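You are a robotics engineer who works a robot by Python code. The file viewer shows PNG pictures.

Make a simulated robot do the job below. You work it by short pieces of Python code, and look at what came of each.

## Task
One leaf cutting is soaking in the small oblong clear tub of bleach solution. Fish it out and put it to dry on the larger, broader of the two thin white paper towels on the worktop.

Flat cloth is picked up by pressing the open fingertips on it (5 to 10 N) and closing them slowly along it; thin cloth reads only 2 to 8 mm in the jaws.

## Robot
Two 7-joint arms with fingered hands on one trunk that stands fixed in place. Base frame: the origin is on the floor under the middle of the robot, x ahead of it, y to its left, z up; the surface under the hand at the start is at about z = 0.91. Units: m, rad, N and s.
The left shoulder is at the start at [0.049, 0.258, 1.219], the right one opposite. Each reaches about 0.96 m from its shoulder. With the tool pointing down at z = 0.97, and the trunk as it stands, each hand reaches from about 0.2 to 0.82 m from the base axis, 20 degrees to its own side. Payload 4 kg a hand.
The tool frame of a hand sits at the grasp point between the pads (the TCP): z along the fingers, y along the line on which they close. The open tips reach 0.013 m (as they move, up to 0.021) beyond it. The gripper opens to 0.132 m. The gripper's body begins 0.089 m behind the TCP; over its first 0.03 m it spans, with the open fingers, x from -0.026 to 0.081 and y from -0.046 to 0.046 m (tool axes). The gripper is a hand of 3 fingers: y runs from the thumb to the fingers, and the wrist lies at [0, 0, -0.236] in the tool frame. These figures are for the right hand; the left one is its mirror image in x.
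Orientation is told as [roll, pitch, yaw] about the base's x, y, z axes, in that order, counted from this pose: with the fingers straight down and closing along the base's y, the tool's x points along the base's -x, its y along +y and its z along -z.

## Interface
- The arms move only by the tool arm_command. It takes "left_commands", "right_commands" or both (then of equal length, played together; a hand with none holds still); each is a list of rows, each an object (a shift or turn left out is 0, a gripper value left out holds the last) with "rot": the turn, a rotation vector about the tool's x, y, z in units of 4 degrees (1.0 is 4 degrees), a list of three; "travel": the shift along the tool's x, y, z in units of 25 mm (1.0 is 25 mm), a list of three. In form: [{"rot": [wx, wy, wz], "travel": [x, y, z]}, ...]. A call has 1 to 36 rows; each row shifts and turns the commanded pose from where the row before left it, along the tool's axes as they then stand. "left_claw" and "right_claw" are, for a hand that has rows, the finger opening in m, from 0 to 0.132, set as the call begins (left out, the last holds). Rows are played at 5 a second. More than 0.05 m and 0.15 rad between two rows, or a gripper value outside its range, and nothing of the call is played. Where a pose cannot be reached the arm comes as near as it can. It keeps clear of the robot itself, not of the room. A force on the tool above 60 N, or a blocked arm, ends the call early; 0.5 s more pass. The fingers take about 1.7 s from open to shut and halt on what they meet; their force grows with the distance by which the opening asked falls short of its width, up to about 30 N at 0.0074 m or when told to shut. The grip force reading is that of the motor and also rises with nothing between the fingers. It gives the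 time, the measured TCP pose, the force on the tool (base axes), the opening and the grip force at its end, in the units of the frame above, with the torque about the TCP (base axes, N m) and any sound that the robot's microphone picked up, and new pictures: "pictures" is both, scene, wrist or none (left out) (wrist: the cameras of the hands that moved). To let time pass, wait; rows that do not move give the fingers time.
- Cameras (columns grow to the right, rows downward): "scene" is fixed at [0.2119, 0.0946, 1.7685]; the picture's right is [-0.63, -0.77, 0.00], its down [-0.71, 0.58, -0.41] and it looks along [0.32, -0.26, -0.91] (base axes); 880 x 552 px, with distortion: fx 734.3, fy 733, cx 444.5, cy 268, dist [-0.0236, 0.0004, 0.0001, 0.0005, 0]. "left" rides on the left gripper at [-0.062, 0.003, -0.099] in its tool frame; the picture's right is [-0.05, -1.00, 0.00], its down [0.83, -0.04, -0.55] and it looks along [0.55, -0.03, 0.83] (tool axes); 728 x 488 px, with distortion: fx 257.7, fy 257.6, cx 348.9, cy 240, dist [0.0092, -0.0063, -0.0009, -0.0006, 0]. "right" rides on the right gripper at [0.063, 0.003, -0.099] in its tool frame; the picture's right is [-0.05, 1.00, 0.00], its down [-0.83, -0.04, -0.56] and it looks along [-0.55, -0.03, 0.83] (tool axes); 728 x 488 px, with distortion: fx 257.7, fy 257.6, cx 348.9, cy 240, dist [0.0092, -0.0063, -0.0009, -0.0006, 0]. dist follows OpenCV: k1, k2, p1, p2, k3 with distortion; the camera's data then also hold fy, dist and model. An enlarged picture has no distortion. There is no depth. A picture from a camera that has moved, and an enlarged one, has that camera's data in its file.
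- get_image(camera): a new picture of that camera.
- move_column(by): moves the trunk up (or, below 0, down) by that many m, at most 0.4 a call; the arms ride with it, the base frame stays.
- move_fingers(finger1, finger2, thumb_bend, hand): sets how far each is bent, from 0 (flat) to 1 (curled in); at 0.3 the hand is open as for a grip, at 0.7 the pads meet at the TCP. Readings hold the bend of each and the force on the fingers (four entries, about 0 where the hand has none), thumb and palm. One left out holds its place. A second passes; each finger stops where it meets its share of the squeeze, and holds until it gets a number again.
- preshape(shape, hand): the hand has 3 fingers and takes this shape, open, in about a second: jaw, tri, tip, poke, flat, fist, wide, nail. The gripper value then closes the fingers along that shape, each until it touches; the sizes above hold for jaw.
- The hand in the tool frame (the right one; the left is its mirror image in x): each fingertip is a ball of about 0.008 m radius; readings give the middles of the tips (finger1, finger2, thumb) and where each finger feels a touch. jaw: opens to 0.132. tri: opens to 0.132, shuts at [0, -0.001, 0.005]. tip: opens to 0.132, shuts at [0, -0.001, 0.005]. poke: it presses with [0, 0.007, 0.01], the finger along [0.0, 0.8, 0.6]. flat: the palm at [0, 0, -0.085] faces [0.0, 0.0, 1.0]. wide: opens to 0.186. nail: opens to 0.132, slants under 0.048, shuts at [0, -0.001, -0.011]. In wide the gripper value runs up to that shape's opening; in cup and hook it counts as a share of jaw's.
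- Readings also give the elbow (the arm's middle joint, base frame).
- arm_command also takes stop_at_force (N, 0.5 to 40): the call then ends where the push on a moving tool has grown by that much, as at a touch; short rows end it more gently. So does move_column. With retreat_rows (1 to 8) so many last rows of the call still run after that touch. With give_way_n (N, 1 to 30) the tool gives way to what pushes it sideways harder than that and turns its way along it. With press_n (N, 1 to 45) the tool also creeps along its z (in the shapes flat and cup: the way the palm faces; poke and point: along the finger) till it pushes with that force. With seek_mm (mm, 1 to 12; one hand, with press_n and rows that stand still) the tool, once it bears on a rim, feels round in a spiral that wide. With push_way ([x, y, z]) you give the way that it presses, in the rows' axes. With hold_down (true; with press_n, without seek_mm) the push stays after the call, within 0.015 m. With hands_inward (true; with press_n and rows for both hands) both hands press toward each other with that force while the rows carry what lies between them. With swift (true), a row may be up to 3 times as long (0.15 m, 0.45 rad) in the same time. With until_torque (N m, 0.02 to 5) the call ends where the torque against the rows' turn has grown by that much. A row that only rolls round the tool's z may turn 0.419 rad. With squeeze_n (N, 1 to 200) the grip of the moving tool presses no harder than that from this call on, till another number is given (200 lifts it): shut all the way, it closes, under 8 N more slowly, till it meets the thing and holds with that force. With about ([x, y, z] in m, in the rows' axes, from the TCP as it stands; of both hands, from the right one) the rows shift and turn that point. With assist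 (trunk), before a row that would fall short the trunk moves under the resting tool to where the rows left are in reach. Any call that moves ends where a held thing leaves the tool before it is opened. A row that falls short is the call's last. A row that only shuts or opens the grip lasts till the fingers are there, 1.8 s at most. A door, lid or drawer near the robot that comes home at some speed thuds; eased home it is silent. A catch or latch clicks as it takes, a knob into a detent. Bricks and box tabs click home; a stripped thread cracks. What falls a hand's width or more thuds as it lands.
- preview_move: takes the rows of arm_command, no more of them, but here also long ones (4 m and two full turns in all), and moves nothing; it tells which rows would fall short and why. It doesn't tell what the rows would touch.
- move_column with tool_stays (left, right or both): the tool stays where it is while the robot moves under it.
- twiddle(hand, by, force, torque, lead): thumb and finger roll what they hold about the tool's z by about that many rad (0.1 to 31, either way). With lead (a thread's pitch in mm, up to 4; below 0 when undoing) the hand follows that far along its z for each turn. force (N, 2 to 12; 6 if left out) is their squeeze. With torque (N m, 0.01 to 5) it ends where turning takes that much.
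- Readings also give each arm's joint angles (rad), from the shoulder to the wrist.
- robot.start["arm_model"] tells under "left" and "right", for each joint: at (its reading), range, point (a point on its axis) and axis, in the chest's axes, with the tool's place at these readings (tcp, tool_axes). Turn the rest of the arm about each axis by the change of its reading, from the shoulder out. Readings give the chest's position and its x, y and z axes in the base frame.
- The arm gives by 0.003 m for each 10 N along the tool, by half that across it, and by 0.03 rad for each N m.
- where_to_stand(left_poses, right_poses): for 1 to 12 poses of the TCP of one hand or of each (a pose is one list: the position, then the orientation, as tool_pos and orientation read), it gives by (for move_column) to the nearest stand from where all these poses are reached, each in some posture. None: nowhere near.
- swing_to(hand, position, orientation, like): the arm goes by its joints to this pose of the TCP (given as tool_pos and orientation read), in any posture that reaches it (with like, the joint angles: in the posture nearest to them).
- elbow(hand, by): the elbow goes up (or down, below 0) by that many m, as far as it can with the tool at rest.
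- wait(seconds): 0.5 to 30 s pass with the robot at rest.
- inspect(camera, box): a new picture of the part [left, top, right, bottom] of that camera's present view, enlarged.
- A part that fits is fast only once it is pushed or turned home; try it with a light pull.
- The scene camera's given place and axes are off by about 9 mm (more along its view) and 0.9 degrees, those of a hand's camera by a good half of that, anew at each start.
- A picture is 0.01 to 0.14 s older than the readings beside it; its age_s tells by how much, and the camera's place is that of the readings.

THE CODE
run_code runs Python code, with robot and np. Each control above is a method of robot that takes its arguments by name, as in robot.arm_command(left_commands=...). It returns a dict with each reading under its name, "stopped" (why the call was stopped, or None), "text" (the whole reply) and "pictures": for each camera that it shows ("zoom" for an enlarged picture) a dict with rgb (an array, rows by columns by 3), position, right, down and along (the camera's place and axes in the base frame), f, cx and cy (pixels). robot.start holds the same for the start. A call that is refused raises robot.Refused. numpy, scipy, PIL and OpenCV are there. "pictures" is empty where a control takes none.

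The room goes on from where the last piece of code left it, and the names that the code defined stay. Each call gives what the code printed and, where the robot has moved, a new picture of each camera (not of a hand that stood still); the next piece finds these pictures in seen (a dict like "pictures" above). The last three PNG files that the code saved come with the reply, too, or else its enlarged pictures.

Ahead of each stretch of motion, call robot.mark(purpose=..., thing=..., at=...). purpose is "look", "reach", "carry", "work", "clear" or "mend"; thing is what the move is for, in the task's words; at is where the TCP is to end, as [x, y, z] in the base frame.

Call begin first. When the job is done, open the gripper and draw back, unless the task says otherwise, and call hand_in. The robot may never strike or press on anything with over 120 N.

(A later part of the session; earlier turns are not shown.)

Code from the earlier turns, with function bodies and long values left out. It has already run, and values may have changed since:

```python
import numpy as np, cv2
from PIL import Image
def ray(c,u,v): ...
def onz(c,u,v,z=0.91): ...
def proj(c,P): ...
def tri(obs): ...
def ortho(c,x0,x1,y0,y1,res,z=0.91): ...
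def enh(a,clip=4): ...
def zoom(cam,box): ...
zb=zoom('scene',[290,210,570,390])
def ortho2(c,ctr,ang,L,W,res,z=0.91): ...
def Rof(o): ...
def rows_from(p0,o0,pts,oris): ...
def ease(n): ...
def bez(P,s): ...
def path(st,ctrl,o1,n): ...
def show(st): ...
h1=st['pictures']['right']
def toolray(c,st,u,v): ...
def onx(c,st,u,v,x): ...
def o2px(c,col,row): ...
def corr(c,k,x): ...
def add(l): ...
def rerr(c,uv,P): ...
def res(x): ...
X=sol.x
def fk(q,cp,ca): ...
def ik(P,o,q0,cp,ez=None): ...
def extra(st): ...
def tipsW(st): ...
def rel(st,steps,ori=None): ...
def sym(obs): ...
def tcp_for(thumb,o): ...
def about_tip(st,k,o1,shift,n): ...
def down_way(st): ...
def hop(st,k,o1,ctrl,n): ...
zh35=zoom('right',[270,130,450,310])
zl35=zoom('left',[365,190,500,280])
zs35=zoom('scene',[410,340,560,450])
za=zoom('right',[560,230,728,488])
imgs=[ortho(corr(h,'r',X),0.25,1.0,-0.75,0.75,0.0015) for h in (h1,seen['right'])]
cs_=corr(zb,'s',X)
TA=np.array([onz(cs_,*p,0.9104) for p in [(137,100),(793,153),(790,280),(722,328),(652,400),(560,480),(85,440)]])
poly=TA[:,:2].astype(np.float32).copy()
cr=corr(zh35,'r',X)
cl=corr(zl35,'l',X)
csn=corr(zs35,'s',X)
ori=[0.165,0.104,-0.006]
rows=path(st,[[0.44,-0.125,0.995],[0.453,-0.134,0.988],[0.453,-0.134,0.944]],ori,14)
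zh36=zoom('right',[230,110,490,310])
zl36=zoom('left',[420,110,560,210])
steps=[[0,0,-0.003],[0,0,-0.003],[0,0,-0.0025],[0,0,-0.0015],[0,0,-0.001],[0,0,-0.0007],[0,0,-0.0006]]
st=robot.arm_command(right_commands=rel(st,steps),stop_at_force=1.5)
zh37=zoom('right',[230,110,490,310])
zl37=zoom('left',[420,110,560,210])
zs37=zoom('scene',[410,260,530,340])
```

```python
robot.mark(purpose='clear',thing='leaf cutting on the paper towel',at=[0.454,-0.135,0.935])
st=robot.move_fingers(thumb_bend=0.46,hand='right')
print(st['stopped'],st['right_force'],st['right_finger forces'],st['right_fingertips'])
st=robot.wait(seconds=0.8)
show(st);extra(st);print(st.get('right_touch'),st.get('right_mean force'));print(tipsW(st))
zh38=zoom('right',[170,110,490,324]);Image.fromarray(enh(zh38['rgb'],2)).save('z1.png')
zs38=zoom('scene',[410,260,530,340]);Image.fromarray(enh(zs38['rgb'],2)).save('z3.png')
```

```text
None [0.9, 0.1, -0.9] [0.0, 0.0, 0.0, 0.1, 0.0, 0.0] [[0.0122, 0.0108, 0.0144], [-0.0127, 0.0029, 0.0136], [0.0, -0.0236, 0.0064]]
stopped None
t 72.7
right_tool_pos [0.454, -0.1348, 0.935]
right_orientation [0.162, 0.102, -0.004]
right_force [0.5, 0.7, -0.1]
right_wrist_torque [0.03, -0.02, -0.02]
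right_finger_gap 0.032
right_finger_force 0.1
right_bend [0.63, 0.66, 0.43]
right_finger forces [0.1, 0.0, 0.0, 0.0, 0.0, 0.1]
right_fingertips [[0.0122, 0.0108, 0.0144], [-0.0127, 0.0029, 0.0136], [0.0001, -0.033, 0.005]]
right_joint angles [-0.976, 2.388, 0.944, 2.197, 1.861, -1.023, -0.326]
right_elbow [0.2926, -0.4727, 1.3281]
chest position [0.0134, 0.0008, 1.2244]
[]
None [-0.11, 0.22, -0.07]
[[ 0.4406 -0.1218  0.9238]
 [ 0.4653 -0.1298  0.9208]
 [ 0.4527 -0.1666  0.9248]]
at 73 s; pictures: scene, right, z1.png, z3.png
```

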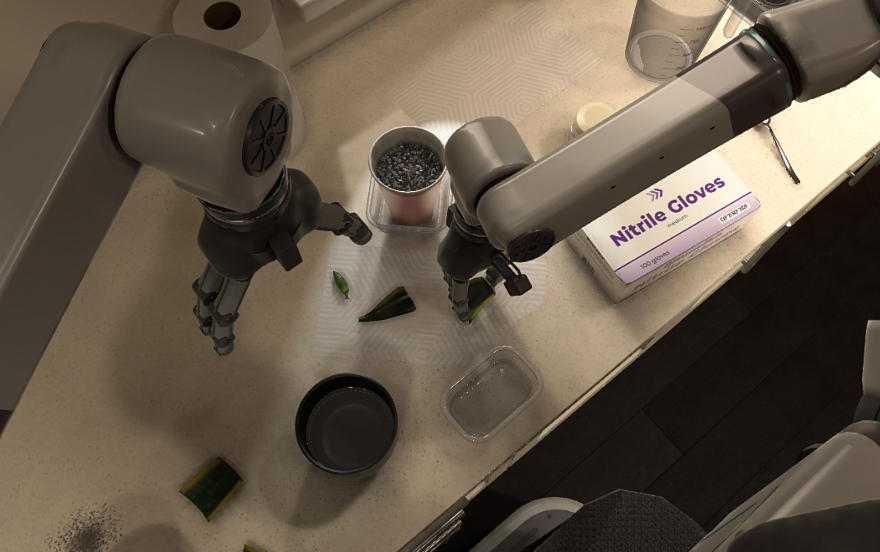

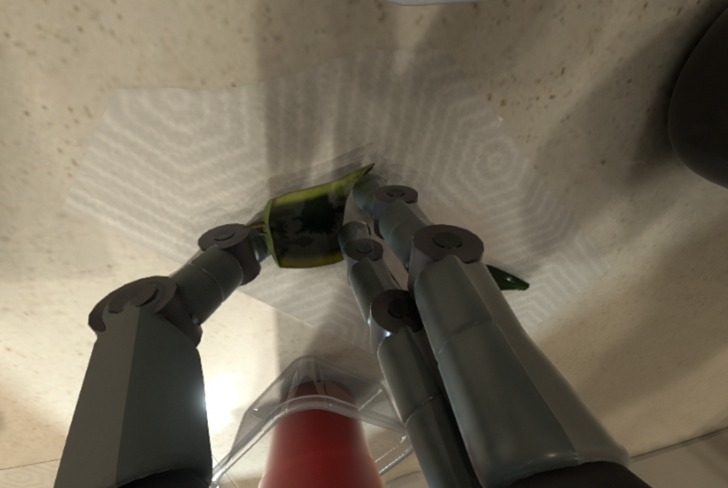

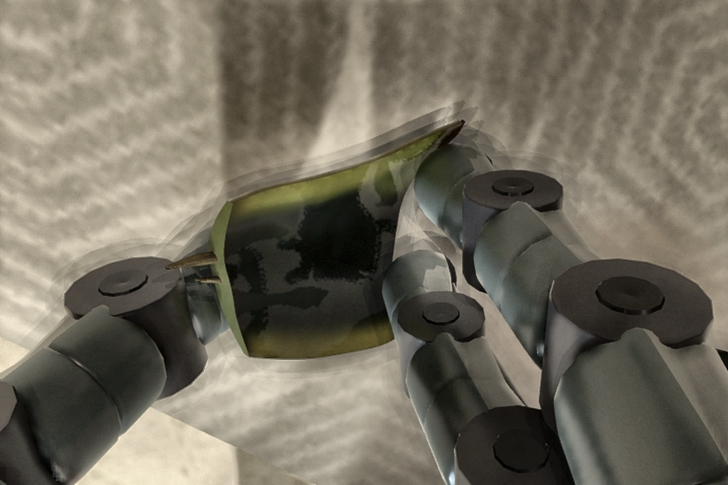

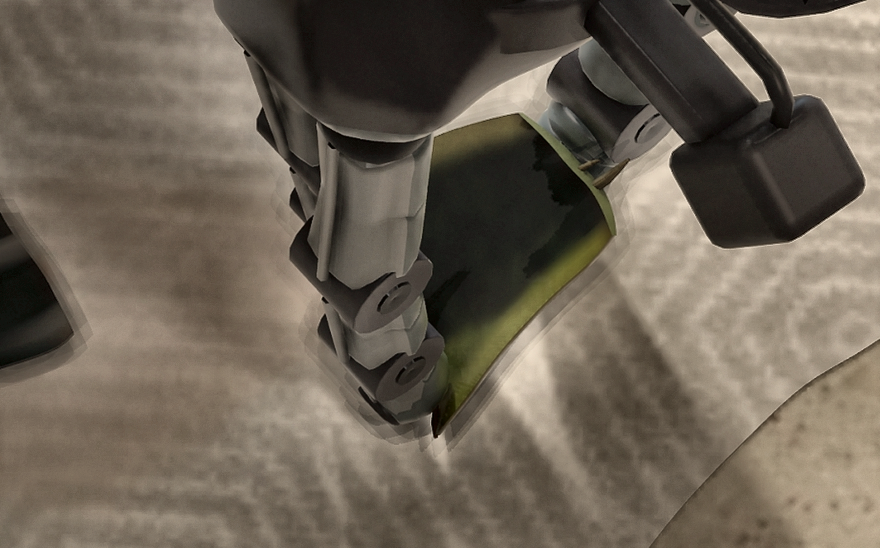

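```python
robot.mark(purpose='clear',thing='leaf cutting on the paper towel',at=[0.454,-0.141,0.942])
st=robot.move_fingers(thumb_bend=0.39,hand='right')
print(st['stopped'],st['right_force'],st['right_finger forces'],st['right_fingertips'])
steps=[[0,0,0.001],[0,0,0.0015],[0,-0.0005,0.0015],[0,-0.0015,0.001],[0,-0.002,0.001],[0,-0.002,0.0005]]
st=robot.arm_command(right_commands=rel(st,steps))
show(st);extra(st);print(st.get('right_touch'),st.get('right_mean force'));print(tipsW(st))
zh39=zoom('right',[130,110,490,350]);Image.fromarray(enh(zh39['rgb'],2)).save('z1.png')
zs39=zoom('scene',[410,260,530,340]);Image.fromarray(enh(zs39['rgb'],2)).save('z3.png')
```

```text
None [0.2, -0.3, 0.3] [0.1, 0.1, 0.1, 0.1, 0.0, 0.1] [[0.0122, 0.0108, 0.0144], [-0.0127, 0.0029, 0.0136], [-0.001, -0.0582, 0.0039]]
stopped None
t 75.7
right_tool_pos [0.4531, -0.142, 0.9399]
right_orientation [0.162, 0.102, -0.004]
right_force [0.3, -0.8, -0.1]
right_wrist_torque [-0.03, -0.01, 0.02]
right_finger_gap 0.0601
right_finger_force 0.1
right_bend [0.63, 0.66, 0.41]
right_finger forces [0.1, 0.1, 0.1, 0.0, 0.1, 0.1]
right_fingertips [[0.0126, 0.0131, 0.0141], [-0.0127, 0.0029, 0.0136], [-0.0003, -0.0623, 0.0039]]
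right_joint angles [-0.96, 2.368, 0.946, 2.201, 1.873, -1.037, -0.344]
right_elbow [0.2876, -0.4794, 1.329]
chest position [0.0134, 0.0008, 1.2244]
["right joints allow a turn about the tool's z of: [3.491, -2.618]"]
None None
[[ 0.4394 -0.1267  0.9294]
 [ 0.4644 -0.137   0.9257]
 [ 0.4517 -0.2029  0.926 ]]
at 76 s; pictures: scene, right, z1.png, z3.png
```

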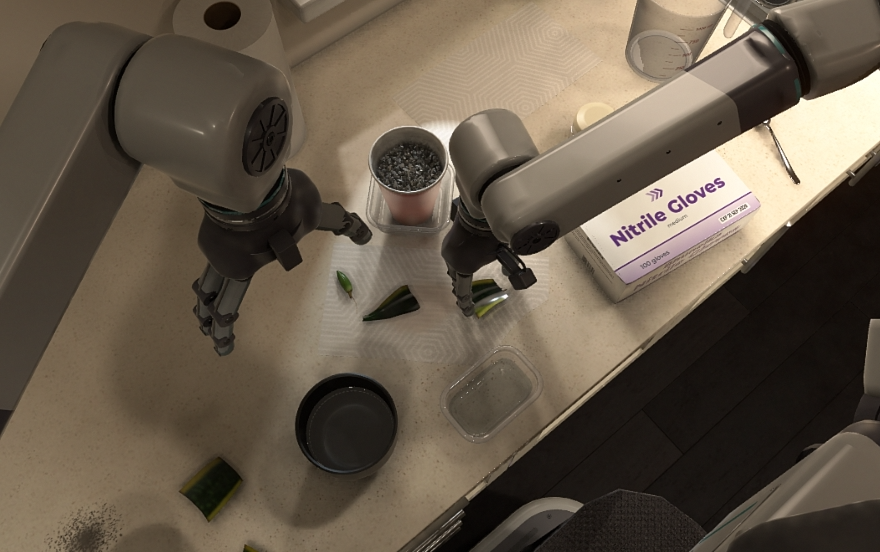

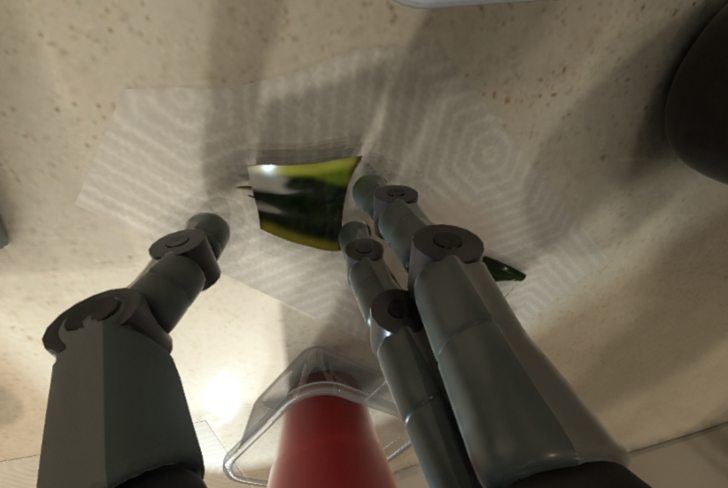

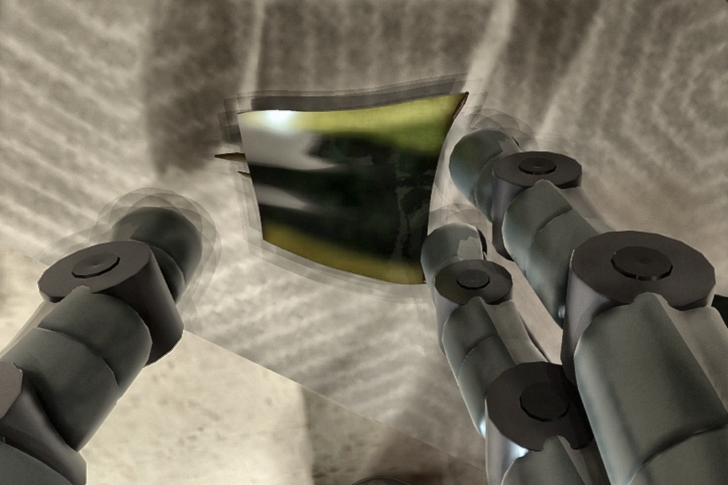

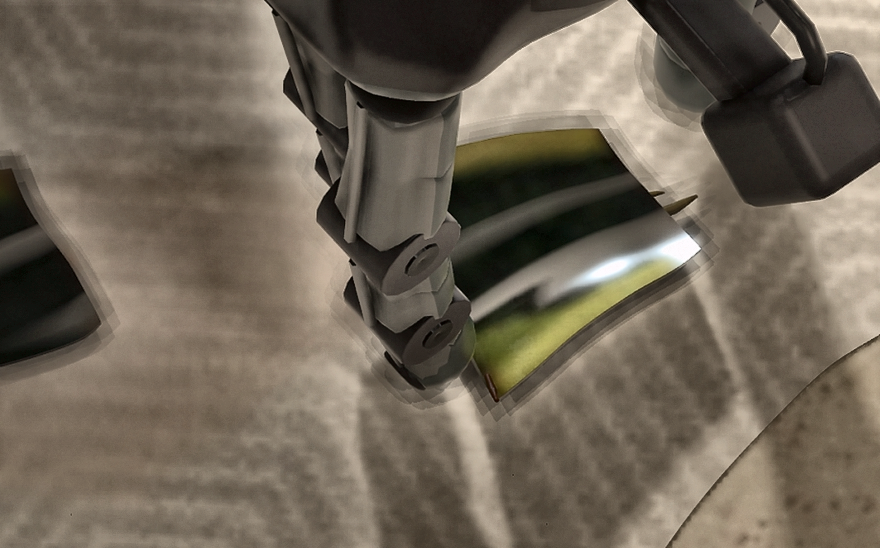

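```python
robot.mark(purpose='clear',thing='leaf cutting on the paper towel',at=[0.46,-0.25,1.12])
rows=path(st,[[0.453,-0.140,1.03],[0.455,-0.17,1.10],[0.46,-0.25,1.12]],[0,0,0],13)
print(robot.preview_move(right_commands=rows)['text'])
st=robot.arm_command(right_commands=rows)
print(st['stopped'],st['right_tool_pos']);extra(st)
if st['stopped'] is None and st['right_tool_pos'][2]>1.1:
    st=robot.preshape(shape='jaw',hand='right')
show(st)
zs40=zoom('scene',[290,210,570,450]);Image.fromarray(enh(zs40['rgb'],2)).save('z1.png')
zl40=zoom('left',[320,0,580,260]);Image.fromarray(enh(zl40['rgb'],2)).save('z2.png')
```

```text
every row is in reach
right fingertips at the last pose, as now bent (base frame): [[0.448, -0.237, 1.106], [0.472, -0.246, 1.107], [0.46, -0.311, 1.115]]
None [0.4595, -0.2491, 1.1189]
["right joints allow a turn about the tool's z of: [3.665, -2.443]"]
stopped None
t 79.9
right_tool_pos [0.4591, -0.2486, 1.1193]
right_orientation [0.002, 0.0, -0.005]
right_force [-0.1, 0.6, -0.4]
right_wrist_torque [-0.01, -0.02, -0.04]
right_finger_gap 0.1231
right_finger_force 0.1
right_bend [0.32, 0.31, 0.33]
right_finger forces [0.1, 0.0, 0.1, 0.1, 0.0, 0.0]
right_fingertips [[0.0126, 0.0714, 0.0065], [-0.0118, 0.072, 0.007], [0.0001, -0.0724, 0.0051]]
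right_joint angles [-0.597, 2.138, 1.044, 2.208, 2.049, -1.506, -0.497]
right_elbow [0.1936, -0.5295, 1.3662]
chest position [0.0129, 0.0004, 1.2249]
at 80 s; pictures: scene, right, z1.png, z2.png
```

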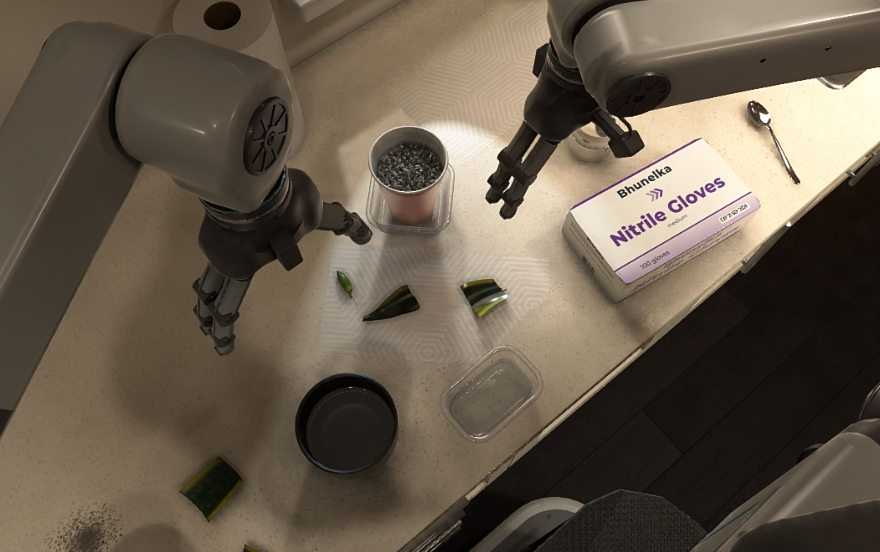

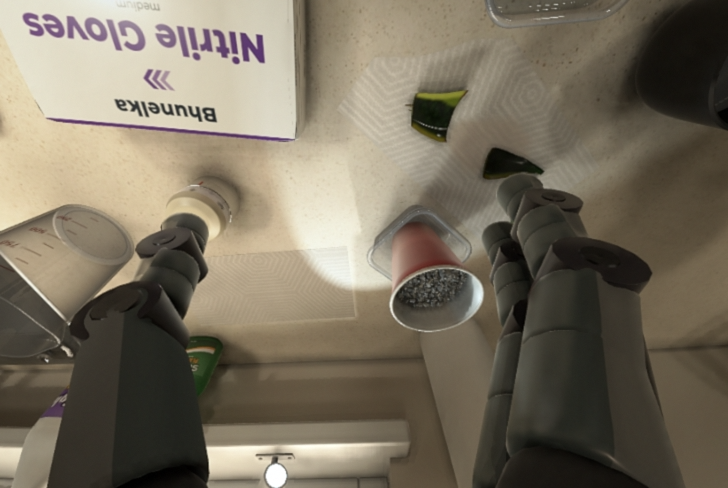

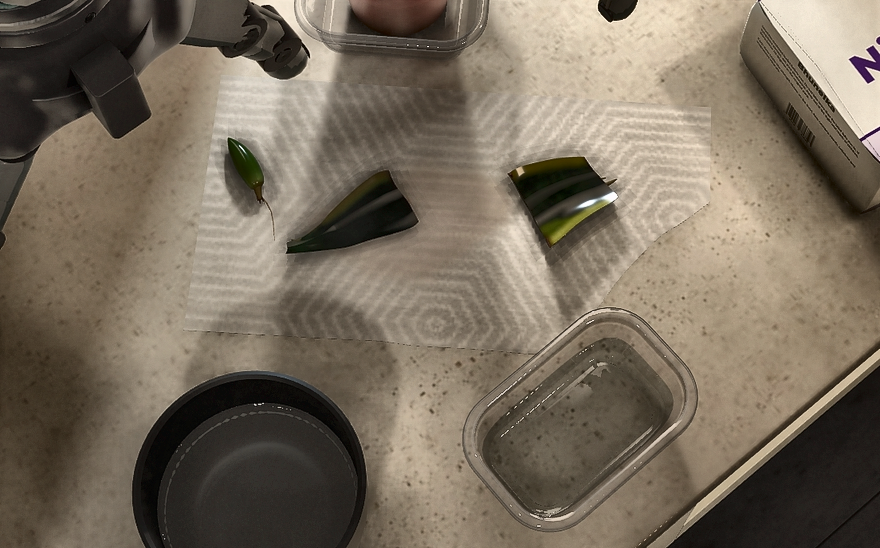

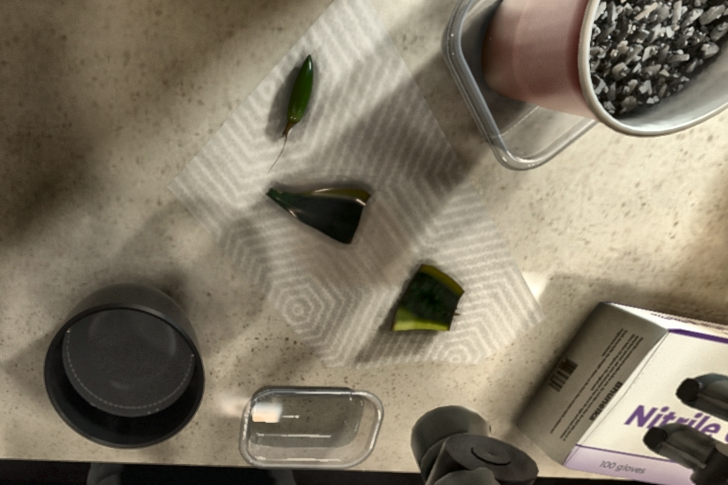

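Request:
hand_in()

```text
Handed in.
```

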